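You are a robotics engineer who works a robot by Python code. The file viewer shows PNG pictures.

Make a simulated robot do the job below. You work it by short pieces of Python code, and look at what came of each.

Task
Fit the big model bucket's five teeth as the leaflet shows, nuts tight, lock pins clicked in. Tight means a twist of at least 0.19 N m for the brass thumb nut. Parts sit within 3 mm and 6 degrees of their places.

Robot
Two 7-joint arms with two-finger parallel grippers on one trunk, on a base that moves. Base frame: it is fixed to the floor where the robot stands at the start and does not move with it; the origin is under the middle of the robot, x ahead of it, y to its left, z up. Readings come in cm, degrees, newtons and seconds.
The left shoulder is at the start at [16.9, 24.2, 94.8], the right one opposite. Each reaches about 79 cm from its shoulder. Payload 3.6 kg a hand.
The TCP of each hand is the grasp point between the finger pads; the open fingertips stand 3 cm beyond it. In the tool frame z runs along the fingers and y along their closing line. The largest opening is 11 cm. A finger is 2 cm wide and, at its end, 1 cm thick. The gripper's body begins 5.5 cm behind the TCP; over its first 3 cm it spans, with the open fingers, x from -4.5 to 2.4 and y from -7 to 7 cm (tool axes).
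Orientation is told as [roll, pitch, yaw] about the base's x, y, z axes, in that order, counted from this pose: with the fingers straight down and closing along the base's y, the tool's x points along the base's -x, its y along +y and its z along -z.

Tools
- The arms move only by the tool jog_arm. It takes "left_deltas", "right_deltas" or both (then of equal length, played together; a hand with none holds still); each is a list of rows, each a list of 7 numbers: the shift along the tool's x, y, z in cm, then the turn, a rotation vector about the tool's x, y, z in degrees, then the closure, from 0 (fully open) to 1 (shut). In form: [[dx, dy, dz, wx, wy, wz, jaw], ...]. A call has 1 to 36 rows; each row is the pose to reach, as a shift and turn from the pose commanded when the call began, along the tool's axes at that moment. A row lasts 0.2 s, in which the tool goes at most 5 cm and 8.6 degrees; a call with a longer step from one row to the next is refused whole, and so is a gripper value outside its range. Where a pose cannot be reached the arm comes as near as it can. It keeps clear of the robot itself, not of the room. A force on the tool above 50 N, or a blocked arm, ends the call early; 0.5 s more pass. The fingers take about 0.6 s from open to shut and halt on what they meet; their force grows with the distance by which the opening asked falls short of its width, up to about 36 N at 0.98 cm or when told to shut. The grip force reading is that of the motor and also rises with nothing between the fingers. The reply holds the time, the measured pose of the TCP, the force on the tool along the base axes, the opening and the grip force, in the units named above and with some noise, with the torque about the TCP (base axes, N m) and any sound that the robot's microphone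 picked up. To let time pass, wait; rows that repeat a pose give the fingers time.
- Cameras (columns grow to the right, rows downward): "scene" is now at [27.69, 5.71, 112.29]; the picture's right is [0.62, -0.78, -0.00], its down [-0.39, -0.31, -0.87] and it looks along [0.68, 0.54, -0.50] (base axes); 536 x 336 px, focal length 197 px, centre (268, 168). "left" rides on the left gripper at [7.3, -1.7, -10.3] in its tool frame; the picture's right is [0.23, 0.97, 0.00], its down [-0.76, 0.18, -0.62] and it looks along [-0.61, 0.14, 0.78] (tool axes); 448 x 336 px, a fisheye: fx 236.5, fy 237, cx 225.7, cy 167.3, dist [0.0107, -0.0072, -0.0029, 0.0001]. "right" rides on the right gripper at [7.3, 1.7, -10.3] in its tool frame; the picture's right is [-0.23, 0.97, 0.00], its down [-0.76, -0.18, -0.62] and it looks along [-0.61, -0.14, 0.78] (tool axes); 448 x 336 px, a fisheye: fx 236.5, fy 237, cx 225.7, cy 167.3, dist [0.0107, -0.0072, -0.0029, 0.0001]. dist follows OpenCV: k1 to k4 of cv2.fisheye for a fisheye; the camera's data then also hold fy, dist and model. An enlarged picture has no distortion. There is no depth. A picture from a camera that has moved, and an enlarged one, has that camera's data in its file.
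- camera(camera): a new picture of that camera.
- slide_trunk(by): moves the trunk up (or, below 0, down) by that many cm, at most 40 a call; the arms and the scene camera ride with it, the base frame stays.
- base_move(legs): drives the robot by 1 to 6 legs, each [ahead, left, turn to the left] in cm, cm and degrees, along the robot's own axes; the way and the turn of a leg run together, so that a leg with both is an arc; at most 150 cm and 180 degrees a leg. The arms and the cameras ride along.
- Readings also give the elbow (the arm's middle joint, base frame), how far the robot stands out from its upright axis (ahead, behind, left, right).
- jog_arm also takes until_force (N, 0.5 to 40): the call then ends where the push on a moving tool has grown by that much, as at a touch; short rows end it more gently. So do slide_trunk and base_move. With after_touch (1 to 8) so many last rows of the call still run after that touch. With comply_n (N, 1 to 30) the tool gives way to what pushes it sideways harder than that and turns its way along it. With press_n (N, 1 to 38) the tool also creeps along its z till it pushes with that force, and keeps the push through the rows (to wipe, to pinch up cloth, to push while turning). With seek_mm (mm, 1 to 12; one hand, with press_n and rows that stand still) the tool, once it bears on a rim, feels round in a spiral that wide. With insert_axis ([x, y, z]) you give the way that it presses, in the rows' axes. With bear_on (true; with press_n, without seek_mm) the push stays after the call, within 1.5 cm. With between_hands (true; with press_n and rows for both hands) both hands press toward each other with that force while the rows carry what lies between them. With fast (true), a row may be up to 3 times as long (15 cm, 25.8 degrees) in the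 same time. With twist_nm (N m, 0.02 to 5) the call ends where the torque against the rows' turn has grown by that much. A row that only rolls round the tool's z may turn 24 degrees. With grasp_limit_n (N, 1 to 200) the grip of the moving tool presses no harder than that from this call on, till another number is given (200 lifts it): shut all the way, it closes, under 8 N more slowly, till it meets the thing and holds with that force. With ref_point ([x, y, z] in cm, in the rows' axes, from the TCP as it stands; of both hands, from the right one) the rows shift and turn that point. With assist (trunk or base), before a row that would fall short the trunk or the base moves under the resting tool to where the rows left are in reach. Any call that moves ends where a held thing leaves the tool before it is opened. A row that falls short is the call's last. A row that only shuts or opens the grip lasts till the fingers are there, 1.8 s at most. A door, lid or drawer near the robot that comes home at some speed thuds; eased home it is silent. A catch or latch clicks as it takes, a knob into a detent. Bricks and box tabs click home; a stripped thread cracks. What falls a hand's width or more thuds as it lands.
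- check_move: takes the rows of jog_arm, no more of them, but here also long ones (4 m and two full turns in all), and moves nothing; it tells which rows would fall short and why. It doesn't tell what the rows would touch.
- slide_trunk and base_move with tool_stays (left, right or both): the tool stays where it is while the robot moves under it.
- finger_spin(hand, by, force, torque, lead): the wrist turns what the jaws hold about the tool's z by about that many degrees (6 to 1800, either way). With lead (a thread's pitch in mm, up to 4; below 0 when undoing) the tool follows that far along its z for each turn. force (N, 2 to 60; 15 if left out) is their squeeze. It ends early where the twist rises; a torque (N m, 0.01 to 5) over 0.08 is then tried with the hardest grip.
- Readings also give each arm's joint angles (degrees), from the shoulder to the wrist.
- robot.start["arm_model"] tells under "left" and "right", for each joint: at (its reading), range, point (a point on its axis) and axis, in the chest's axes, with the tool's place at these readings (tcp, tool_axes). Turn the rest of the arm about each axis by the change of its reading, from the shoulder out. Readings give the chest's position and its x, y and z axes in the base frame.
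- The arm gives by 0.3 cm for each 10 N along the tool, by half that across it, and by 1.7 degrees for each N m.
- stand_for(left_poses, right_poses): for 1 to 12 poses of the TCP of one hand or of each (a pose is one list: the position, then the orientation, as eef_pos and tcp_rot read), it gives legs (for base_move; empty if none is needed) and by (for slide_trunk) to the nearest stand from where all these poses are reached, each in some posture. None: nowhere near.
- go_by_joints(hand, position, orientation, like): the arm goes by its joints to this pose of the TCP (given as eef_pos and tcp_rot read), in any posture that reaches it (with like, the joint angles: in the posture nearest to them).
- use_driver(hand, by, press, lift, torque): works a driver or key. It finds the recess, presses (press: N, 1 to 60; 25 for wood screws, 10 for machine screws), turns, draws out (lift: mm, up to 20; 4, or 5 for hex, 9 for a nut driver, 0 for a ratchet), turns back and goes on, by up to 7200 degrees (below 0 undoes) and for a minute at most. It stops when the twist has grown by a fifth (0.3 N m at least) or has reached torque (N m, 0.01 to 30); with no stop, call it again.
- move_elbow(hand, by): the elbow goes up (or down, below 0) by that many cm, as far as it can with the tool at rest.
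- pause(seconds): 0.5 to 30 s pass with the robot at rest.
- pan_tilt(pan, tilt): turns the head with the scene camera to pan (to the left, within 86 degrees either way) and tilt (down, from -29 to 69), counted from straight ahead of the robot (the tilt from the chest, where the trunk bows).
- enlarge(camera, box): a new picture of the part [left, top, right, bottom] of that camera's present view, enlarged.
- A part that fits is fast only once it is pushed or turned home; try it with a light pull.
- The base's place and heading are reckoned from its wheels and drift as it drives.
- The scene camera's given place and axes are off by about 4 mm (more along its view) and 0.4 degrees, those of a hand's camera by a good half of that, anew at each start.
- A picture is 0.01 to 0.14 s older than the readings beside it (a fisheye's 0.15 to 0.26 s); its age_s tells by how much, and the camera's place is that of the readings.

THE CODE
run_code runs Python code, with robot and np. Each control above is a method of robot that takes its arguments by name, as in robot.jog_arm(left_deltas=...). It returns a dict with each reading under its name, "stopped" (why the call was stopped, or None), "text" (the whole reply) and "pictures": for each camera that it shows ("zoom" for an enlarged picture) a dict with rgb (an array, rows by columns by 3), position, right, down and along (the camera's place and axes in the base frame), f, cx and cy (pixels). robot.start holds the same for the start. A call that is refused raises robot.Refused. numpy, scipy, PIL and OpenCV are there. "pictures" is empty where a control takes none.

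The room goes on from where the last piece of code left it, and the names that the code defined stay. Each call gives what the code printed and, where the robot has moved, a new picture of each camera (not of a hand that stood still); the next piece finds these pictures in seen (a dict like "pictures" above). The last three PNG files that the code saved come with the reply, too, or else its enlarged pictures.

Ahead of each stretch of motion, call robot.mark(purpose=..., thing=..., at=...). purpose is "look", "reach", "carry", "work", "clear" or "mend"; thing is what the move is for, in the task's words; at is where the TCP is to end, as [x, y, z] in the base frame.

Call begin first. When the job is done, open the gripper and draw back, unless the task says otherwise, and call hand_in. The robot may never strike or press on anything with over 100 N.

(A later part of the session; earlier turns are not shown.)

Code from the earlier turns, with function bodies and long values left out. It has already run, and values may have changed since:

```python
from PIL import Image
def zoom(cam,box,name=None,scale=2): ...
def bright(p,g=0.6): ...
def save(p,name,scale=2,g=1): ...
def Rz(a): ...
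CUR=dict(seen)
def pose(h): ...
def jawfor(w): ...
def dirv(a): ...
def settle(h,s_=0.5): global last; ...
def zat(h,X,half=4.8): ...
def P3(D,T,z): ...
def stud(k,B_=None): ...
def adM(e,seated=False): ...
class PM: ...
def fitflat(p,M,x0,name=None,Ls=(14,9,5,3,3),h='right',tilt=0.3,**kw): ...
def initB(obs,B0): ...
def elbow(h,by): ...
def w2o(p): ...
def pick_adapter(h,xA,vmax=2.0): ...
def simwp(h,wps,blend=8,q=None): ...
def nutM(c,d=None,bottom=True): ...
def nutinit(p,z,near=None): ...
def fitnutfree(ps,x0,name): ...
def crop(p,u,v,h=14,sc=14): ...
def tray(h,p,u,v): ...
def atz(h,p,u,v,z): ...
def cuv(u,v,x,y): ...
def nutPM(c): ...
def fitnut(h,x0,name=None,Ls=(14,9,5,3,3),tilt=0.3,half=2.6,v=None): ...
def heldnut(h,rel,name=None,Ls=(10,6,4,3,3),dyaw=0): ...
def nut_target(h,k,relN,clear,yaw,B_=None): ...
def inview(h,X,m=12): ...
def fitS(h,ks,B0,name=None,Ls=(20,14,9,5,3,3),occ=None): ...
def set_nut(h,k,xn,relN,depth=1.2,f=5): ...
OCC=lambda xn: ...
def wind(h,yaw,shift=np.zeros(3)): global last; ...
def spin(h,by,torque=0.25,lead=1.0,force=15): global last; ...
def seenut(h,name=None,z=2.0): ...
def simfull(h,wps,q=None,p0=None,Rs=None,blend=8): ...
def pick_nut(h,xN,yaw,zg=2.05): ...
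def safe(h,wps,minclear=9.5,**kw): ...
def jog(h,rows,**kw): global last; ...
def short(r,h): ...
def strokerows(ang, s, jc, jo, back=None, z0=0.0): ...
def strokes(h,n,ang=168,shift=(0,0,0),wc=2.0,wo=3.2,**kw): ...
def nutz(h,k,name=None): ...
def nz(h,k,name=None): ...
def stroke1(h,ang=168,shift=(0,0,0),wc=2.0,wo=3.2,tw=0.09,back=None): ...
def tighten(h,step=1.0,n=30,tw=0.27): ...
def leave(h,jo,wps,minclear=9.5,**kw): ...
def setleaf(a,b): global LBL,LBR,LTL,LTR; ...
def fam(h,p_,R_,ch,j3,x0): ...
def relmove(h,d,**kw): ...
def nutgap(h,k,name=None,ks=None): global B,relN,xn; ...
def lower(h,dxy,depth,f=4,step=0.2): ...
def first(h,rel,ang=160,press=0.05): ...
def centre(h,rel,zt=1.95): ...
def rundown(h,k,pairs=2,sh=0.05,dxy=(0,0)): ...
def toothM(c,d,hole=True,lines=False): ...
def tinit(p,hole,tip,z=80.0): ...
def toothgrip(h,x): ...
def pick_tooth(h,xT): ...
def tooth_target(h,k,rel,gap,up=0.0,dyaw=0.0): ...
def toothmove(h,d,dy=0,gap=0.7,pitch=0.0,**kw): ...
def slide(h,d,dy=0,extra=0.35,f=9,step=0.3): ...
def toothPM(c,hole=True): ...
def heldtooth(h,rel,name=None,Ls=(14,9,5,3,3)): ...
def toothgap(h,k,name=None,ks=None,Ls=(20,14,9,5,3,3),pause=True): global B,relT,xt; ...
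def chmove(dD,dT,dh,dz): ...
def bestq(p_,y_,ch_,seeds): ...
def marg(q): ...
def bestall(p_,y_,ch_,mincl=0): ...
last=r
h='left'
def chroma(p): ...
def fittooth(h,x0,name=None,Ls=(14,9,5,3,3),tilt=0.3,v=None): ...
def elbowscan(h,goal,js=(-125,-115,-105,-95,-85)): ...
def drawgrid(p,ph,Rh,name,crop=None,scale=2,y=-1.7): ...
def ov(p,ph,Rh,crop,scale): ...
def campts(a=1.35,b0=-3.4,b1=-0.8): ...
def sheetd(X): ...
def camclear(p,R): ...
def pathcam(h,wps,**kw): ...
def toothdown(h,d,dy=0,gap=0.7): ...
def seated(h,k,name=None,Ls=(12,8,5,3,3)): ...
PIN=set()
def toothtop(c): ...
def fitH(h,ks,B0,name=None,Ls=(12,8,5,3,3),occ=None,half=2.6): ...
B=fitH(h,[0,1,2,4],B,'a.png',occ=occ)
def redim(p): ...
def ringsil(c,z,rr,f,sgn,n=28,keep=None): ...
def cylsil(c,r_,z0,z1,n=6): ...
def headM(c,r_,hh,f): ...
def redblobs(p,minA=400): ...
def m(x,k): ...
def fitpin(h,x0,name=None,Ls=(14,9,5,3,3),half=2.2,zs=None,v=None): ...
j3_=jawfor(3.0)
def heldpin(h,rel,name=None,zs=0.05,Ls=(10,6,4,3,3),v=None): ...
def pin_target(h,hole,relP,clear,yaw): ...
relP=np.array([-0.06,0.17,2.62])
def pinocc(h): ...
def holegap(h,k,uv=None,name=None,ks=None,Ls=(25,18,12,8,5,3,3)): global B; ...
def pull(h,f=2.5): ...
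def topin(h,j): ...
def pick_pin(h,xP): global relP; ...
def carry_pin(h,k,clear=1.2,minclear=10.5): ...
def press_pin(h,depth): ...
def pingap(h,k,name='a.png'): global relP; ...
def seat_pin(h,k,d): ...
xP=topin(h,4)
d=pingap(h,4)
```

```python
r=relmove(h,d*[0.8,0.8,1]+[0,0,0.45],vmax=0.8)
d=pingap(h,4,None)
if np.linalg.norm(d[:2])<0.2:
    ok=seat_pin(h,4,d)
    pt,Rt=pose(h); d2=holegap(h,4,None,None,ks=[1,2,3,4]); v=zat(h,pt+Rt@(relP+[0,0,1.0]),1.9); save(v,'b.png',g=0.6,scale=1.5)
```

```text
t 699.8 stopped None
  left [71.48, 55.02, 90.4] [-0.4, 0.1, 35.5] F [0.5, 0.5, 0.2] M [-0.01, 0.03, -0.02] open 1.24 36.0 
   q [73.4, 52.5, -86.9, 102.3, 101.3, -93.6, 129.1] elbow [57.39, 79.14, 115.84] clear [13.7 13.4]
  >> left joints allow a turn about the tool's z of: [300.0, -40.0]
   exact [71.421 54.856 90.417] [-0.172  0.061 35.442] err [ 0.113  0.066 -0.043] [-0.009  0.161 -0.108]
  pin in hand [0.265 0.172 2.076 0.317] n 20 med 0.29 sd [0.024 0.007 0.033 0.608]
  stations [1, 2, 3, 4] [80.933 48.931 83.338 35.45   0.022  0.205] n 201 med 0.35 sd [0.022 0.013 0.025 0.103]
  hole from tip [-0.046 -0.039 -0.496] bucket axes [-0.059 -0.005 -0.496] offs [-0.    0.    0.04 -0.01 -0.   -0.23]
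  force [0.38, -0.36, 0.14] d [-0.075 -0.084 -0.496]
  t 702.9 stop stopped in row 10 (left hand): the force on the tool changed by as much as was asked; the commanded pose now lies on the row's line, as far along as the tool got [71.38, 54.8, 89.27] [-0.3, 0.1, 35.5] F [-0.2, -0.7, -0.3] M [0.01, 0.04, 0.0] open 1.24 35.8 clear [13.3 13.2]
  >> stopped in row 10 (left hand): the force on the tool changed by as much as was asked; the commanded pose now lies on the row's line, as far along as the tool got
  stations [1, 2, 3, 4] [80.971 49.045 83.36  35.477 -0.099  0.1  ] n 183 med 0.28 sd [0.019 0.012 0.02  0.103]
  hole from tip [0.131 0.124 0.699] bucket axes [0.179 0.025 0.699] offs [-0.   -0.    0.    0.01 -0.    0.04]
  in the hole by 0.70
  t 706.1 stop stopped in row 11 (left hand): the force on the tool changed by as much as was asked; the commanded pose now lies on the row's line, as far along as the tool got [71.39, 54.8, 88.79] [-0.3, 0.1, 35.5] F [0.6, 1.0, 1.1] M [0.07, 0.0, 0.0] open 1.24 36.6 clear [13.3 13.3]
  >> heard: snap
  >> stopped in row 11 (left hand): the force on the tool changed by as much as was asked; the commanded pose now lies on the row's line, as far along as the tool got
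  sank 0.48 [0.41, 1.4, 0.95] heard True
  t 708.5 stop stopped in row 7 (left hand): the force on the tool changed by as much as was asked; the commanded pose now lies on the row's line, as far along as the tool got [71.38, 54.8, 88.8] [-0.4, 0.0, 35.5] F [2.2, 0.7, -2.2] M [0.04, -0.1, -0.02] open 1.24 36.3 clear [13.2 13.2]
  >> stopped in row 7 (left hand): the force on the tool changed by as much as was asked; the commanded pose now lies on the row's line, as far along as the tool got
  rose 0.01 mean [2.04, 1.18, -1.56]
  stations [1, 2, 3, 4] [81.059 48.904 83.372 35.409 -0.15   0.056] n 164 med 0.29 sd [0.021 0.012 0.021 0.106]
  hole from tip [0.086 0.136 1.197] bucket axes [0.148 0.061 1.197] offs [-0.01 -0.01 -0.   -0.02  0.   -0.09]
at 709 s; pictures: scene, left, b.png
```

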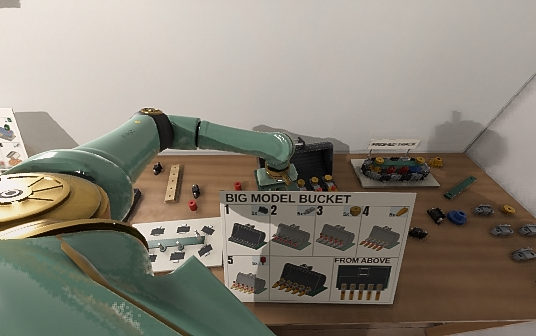

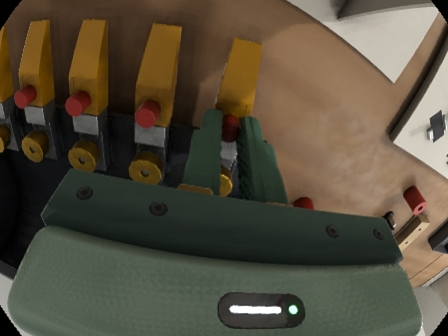

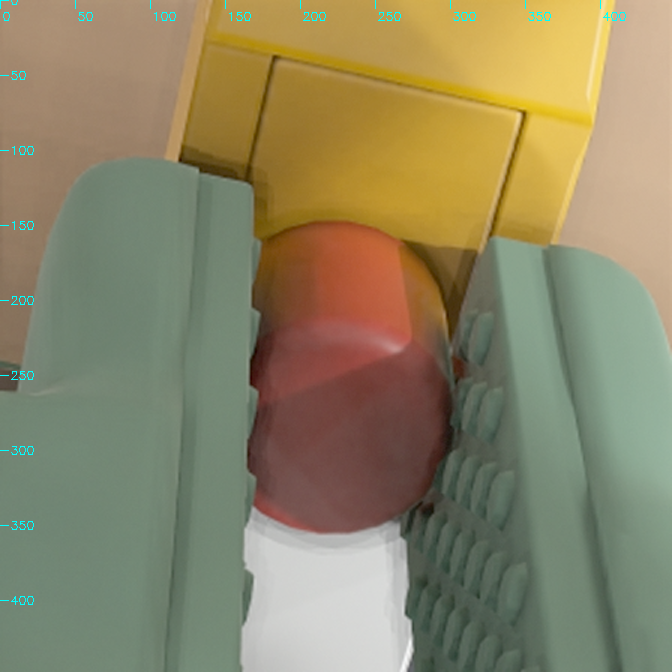

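```python
PIN.add(4); pt,Rt=pose(h)
pk=P3(37,42,96)
robot.mark(purpose='clear',thing='red lock pin',at=list(pk.round(1)))
jo=jawfor(5.0)
r=leave(h,j3_,[(pt+[0.6,0.4,3.4],Rt,jo)],blend=2,minclear=11)
settle(h); B=fitH(h,[0,1,2,3,4],B,'a.png',Ls=(20,14,9,5,3,3)); print(fitH.offs)
for k in range(5):
    x=fitpin(h,fitH.hole[k]+[0,0,1.46],None,Ls=(14,9,5,3,3)) if k>0 else None
    if x is not None: print('   pin',k,'top from hole',Rz(-B[3])@(x[:3]-fitH.hole[k]))
```

```text
plan 2 rows, clear [14.5 13.9] q end [ 75.  53. -86. 103. 104. -96. 130.] every row is in reach
t 710.1 stopped None
  left [71.88, 55.39, 92.14] [-0.4, 0.0, 35.5] F [-0.1, 1.0, -0.2] M [0.04, 0.01, 0.01] open 5.04 0.0 
   q [75.2, 53.5, -86.3, 103.0, 103.8, -95.8, 129.3] elbow [57.05, 79.93, 116.84] clear [14.5 13.9]
  >> left joints allow a turn about the tool's z of: [300.0, -40.0]
   exact [71.777 55.348 92.141] [-0.326 -0.237 35.474] err [-0.248  0.275  0.003] [-0.029 -0.064 -0.108]
  stations [0, 1, 2, 3, 4] [80.914 49.026 83.263 35.303 -0.434  0.084] n 254 med 0.30 sd [0.017 0.01  0.021 0.075]
{0: array([-0.02, -0.03, -0.04,  0.02,  0.01,  0.47]), 1: array([-0.04,  0.04, -0.04,  0.01,  0.01,  0.53]), 2: array([ 0.03,  0.02,  0.06,  0.01, -0.  ,  0.17]), 3: array([ 0.02, -0.03,  0.03,  0.01, -0.01,  0.48]), 4: array([ 0.01,  0.  , -0.05,  0.11,  0.  , -0.03])}
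  pin [80.005 42.144 86.599  0.     0.041] n 38 med 0.25 sd [0.043 0.026 0.051]
   pin 1 top from hole [-0.127  0.107  1.505]
  pin [76.878 46.471 86.912 -0.058  0.128] n 38 med 0.50 sd [0.035 0.012 0.051]
   pin 2 top from hole [-0.151  0.23   1.858]
  pin [73.982 50.59  86.791 -0.174 -0.053] n 40 med 0.36 sd [0.028 0.005 0.053]
   pin 3 top from hole [-0.151  0.075  1.766]
  pin [71.007 54.826 86.657  0.148 -0.013] n 36 med 0.32 sd [0.018 0.021 0.055]
   pin 4 top from hole [-0.204  0.074  1.653]
at 711 s; pictures: scene, left, a.png
```

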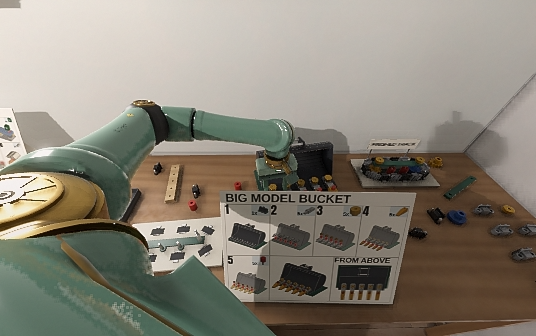

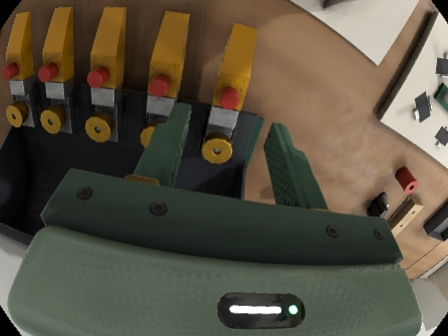

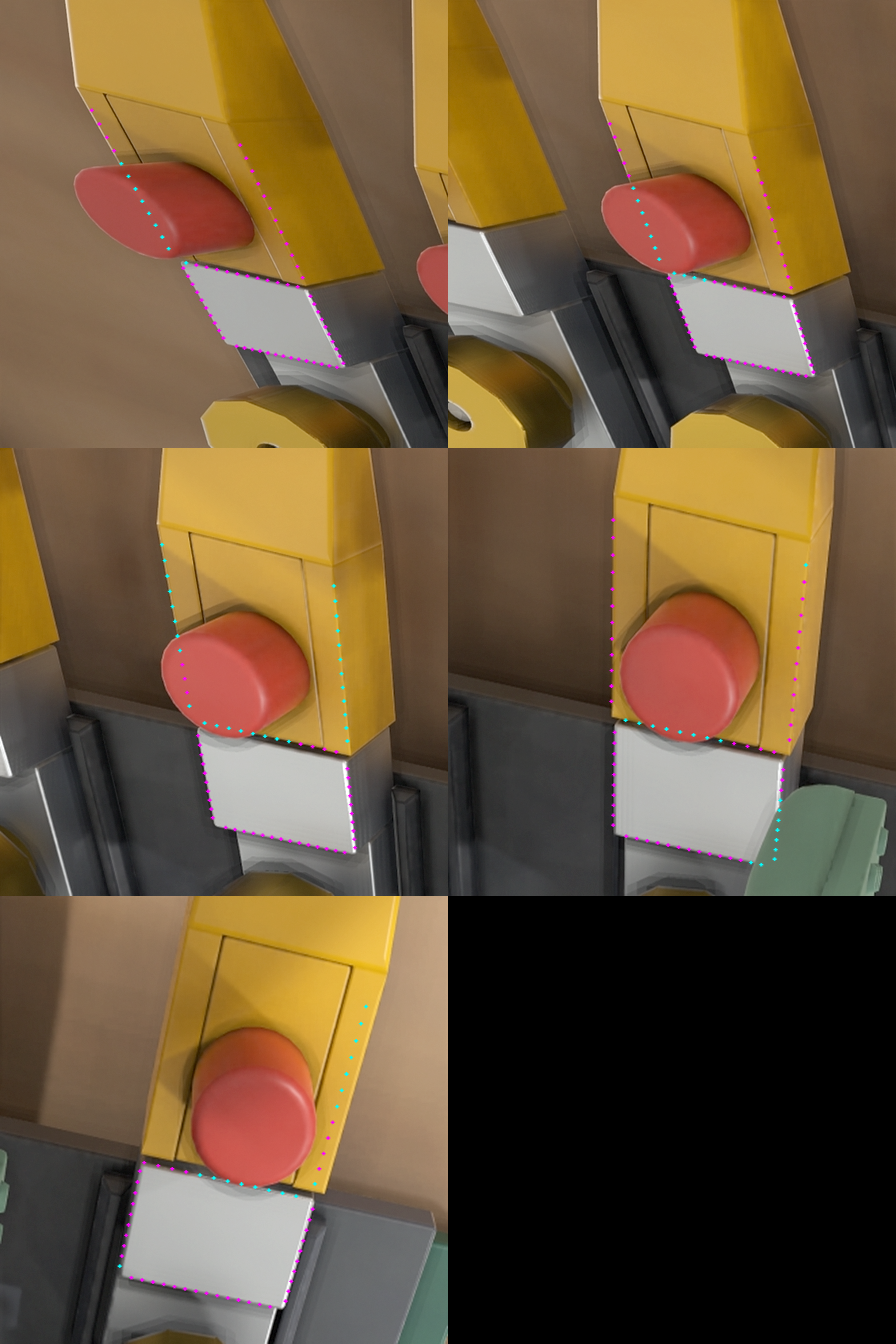

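```python
pt,Rt=pose(h); wps=[(P3(36,31,93.5),Rt,jo),(P3(36,47,97),Rt,jo)]; pathcam(h,wps,blend=4)
robot.mark(purpose='clear',thing='red lock pin',at=list(wps[-1][0].round(1)))
r=safe(h,wps,blend=4,minclear=11)
settle(h); CUR['scene']=robot.camera(camera='scene')['pictures']['scene']
za=zoom('scene',[245,140,345,203]); save(za,'a.png',scale=2,g=0.7)
v=zat(h,stud(2)-4*dirv(B[3])+[0,0,1],13); Image.fromarray(bright(v,0.7)['rgb']).resize((v['rgb'].shape[1]*2,v['rgb'].shape[0]*2),Image.LANCZOS).save('b.png')
print(last['left_opening'],last['right_opening'],last['left_mean force'],last['right_mean force'])
```

```text
camera to leaflet [ 4.8  5.6  6.4  6.6  6.5  8.  10.  11. ]
  plan 8 rows, clear [15.  14.3] q end [ 71.  98. -84. 114. 110. -85.  92.] every row is in reach
t 712.5 stopped None
  left [64.04, 80.93, 97.08] [-0.4, -0.1, 35.4] F [0.0, 0.0, 0.6] M [-0.02, -0.03, 0.04] open 5.04 0.0 
   q [69.3, 98.1, -81.7, 114.1, 110.6, -85.1, 91.4] elbow [39.41, 92.7, 125.29] clear [23.3 21.4]
  >> left joints allow a turn about the tool's z of: [260.0, -80.0]
   exact [63.94  80.901 97.063] [-0.43  -0.199 35.503] err [ 0.037 -0.048  0.063] [-0.17  -0.093  0.02 ]
5.04 4.19 [-0.23, -0.08, 0.02] [0.08, -0.43, 0.11]
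at 713 s; pictures: scene, left, a.png, b.png
```

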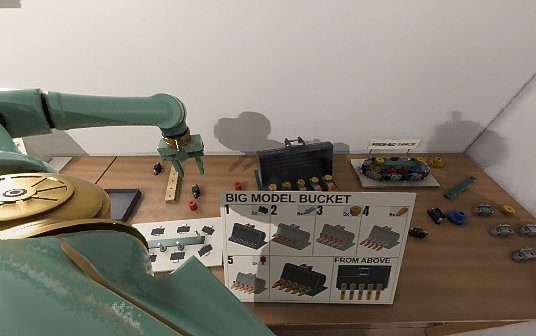

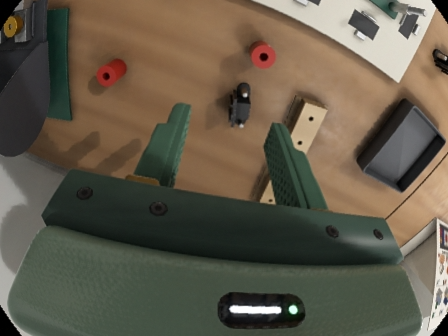

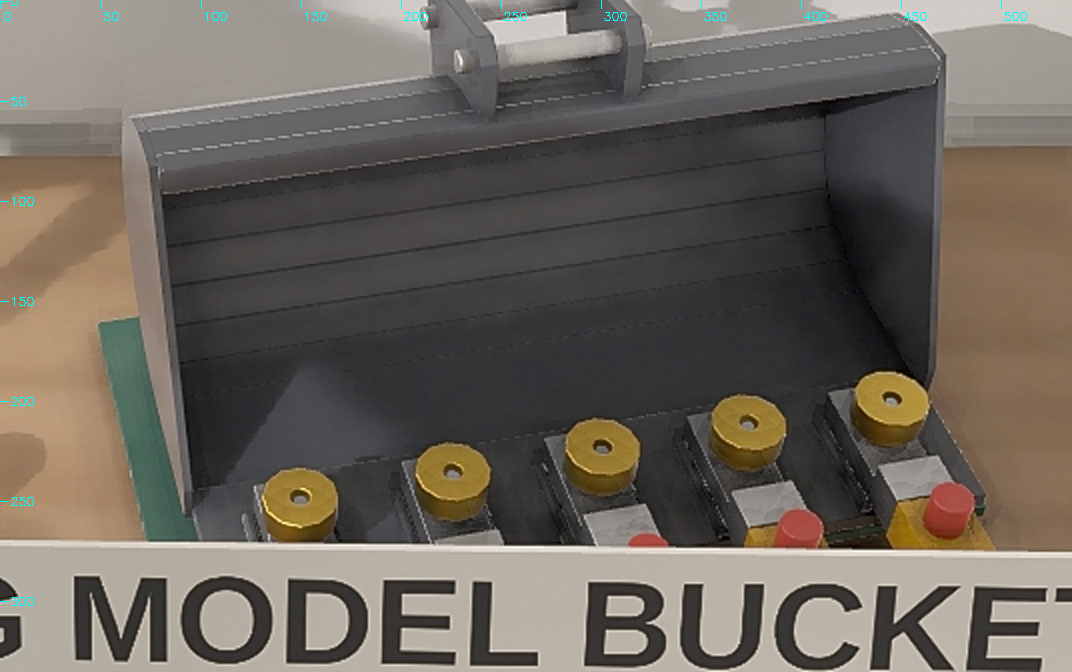

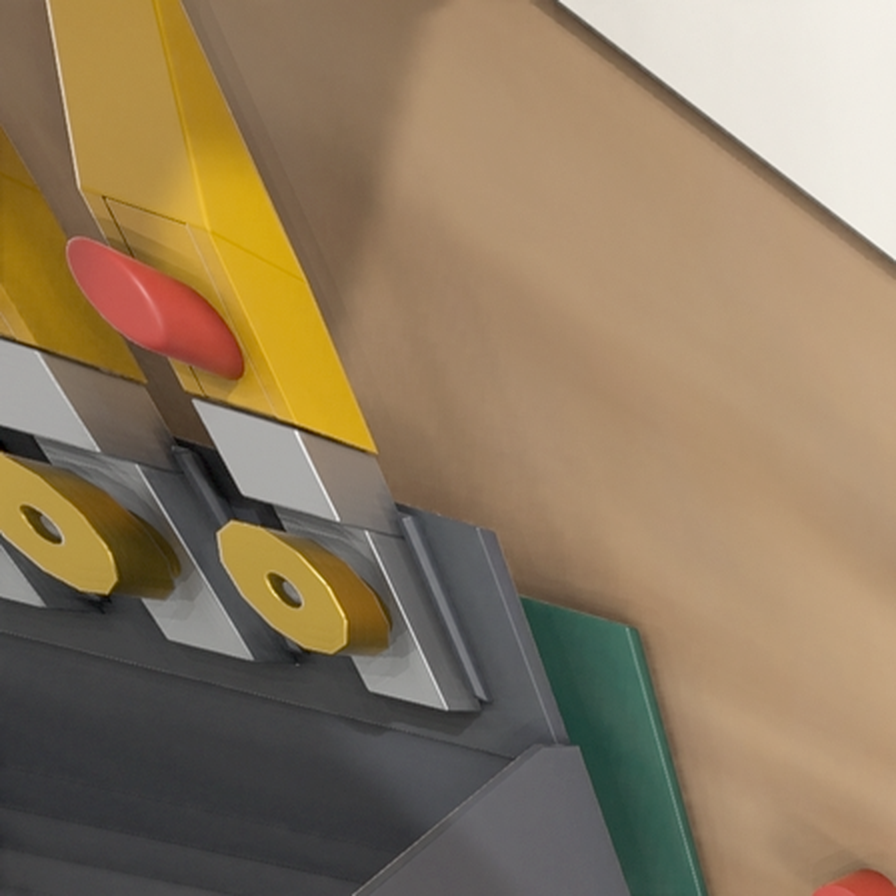

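Request:
hand_in()

```text
Handed in.
```

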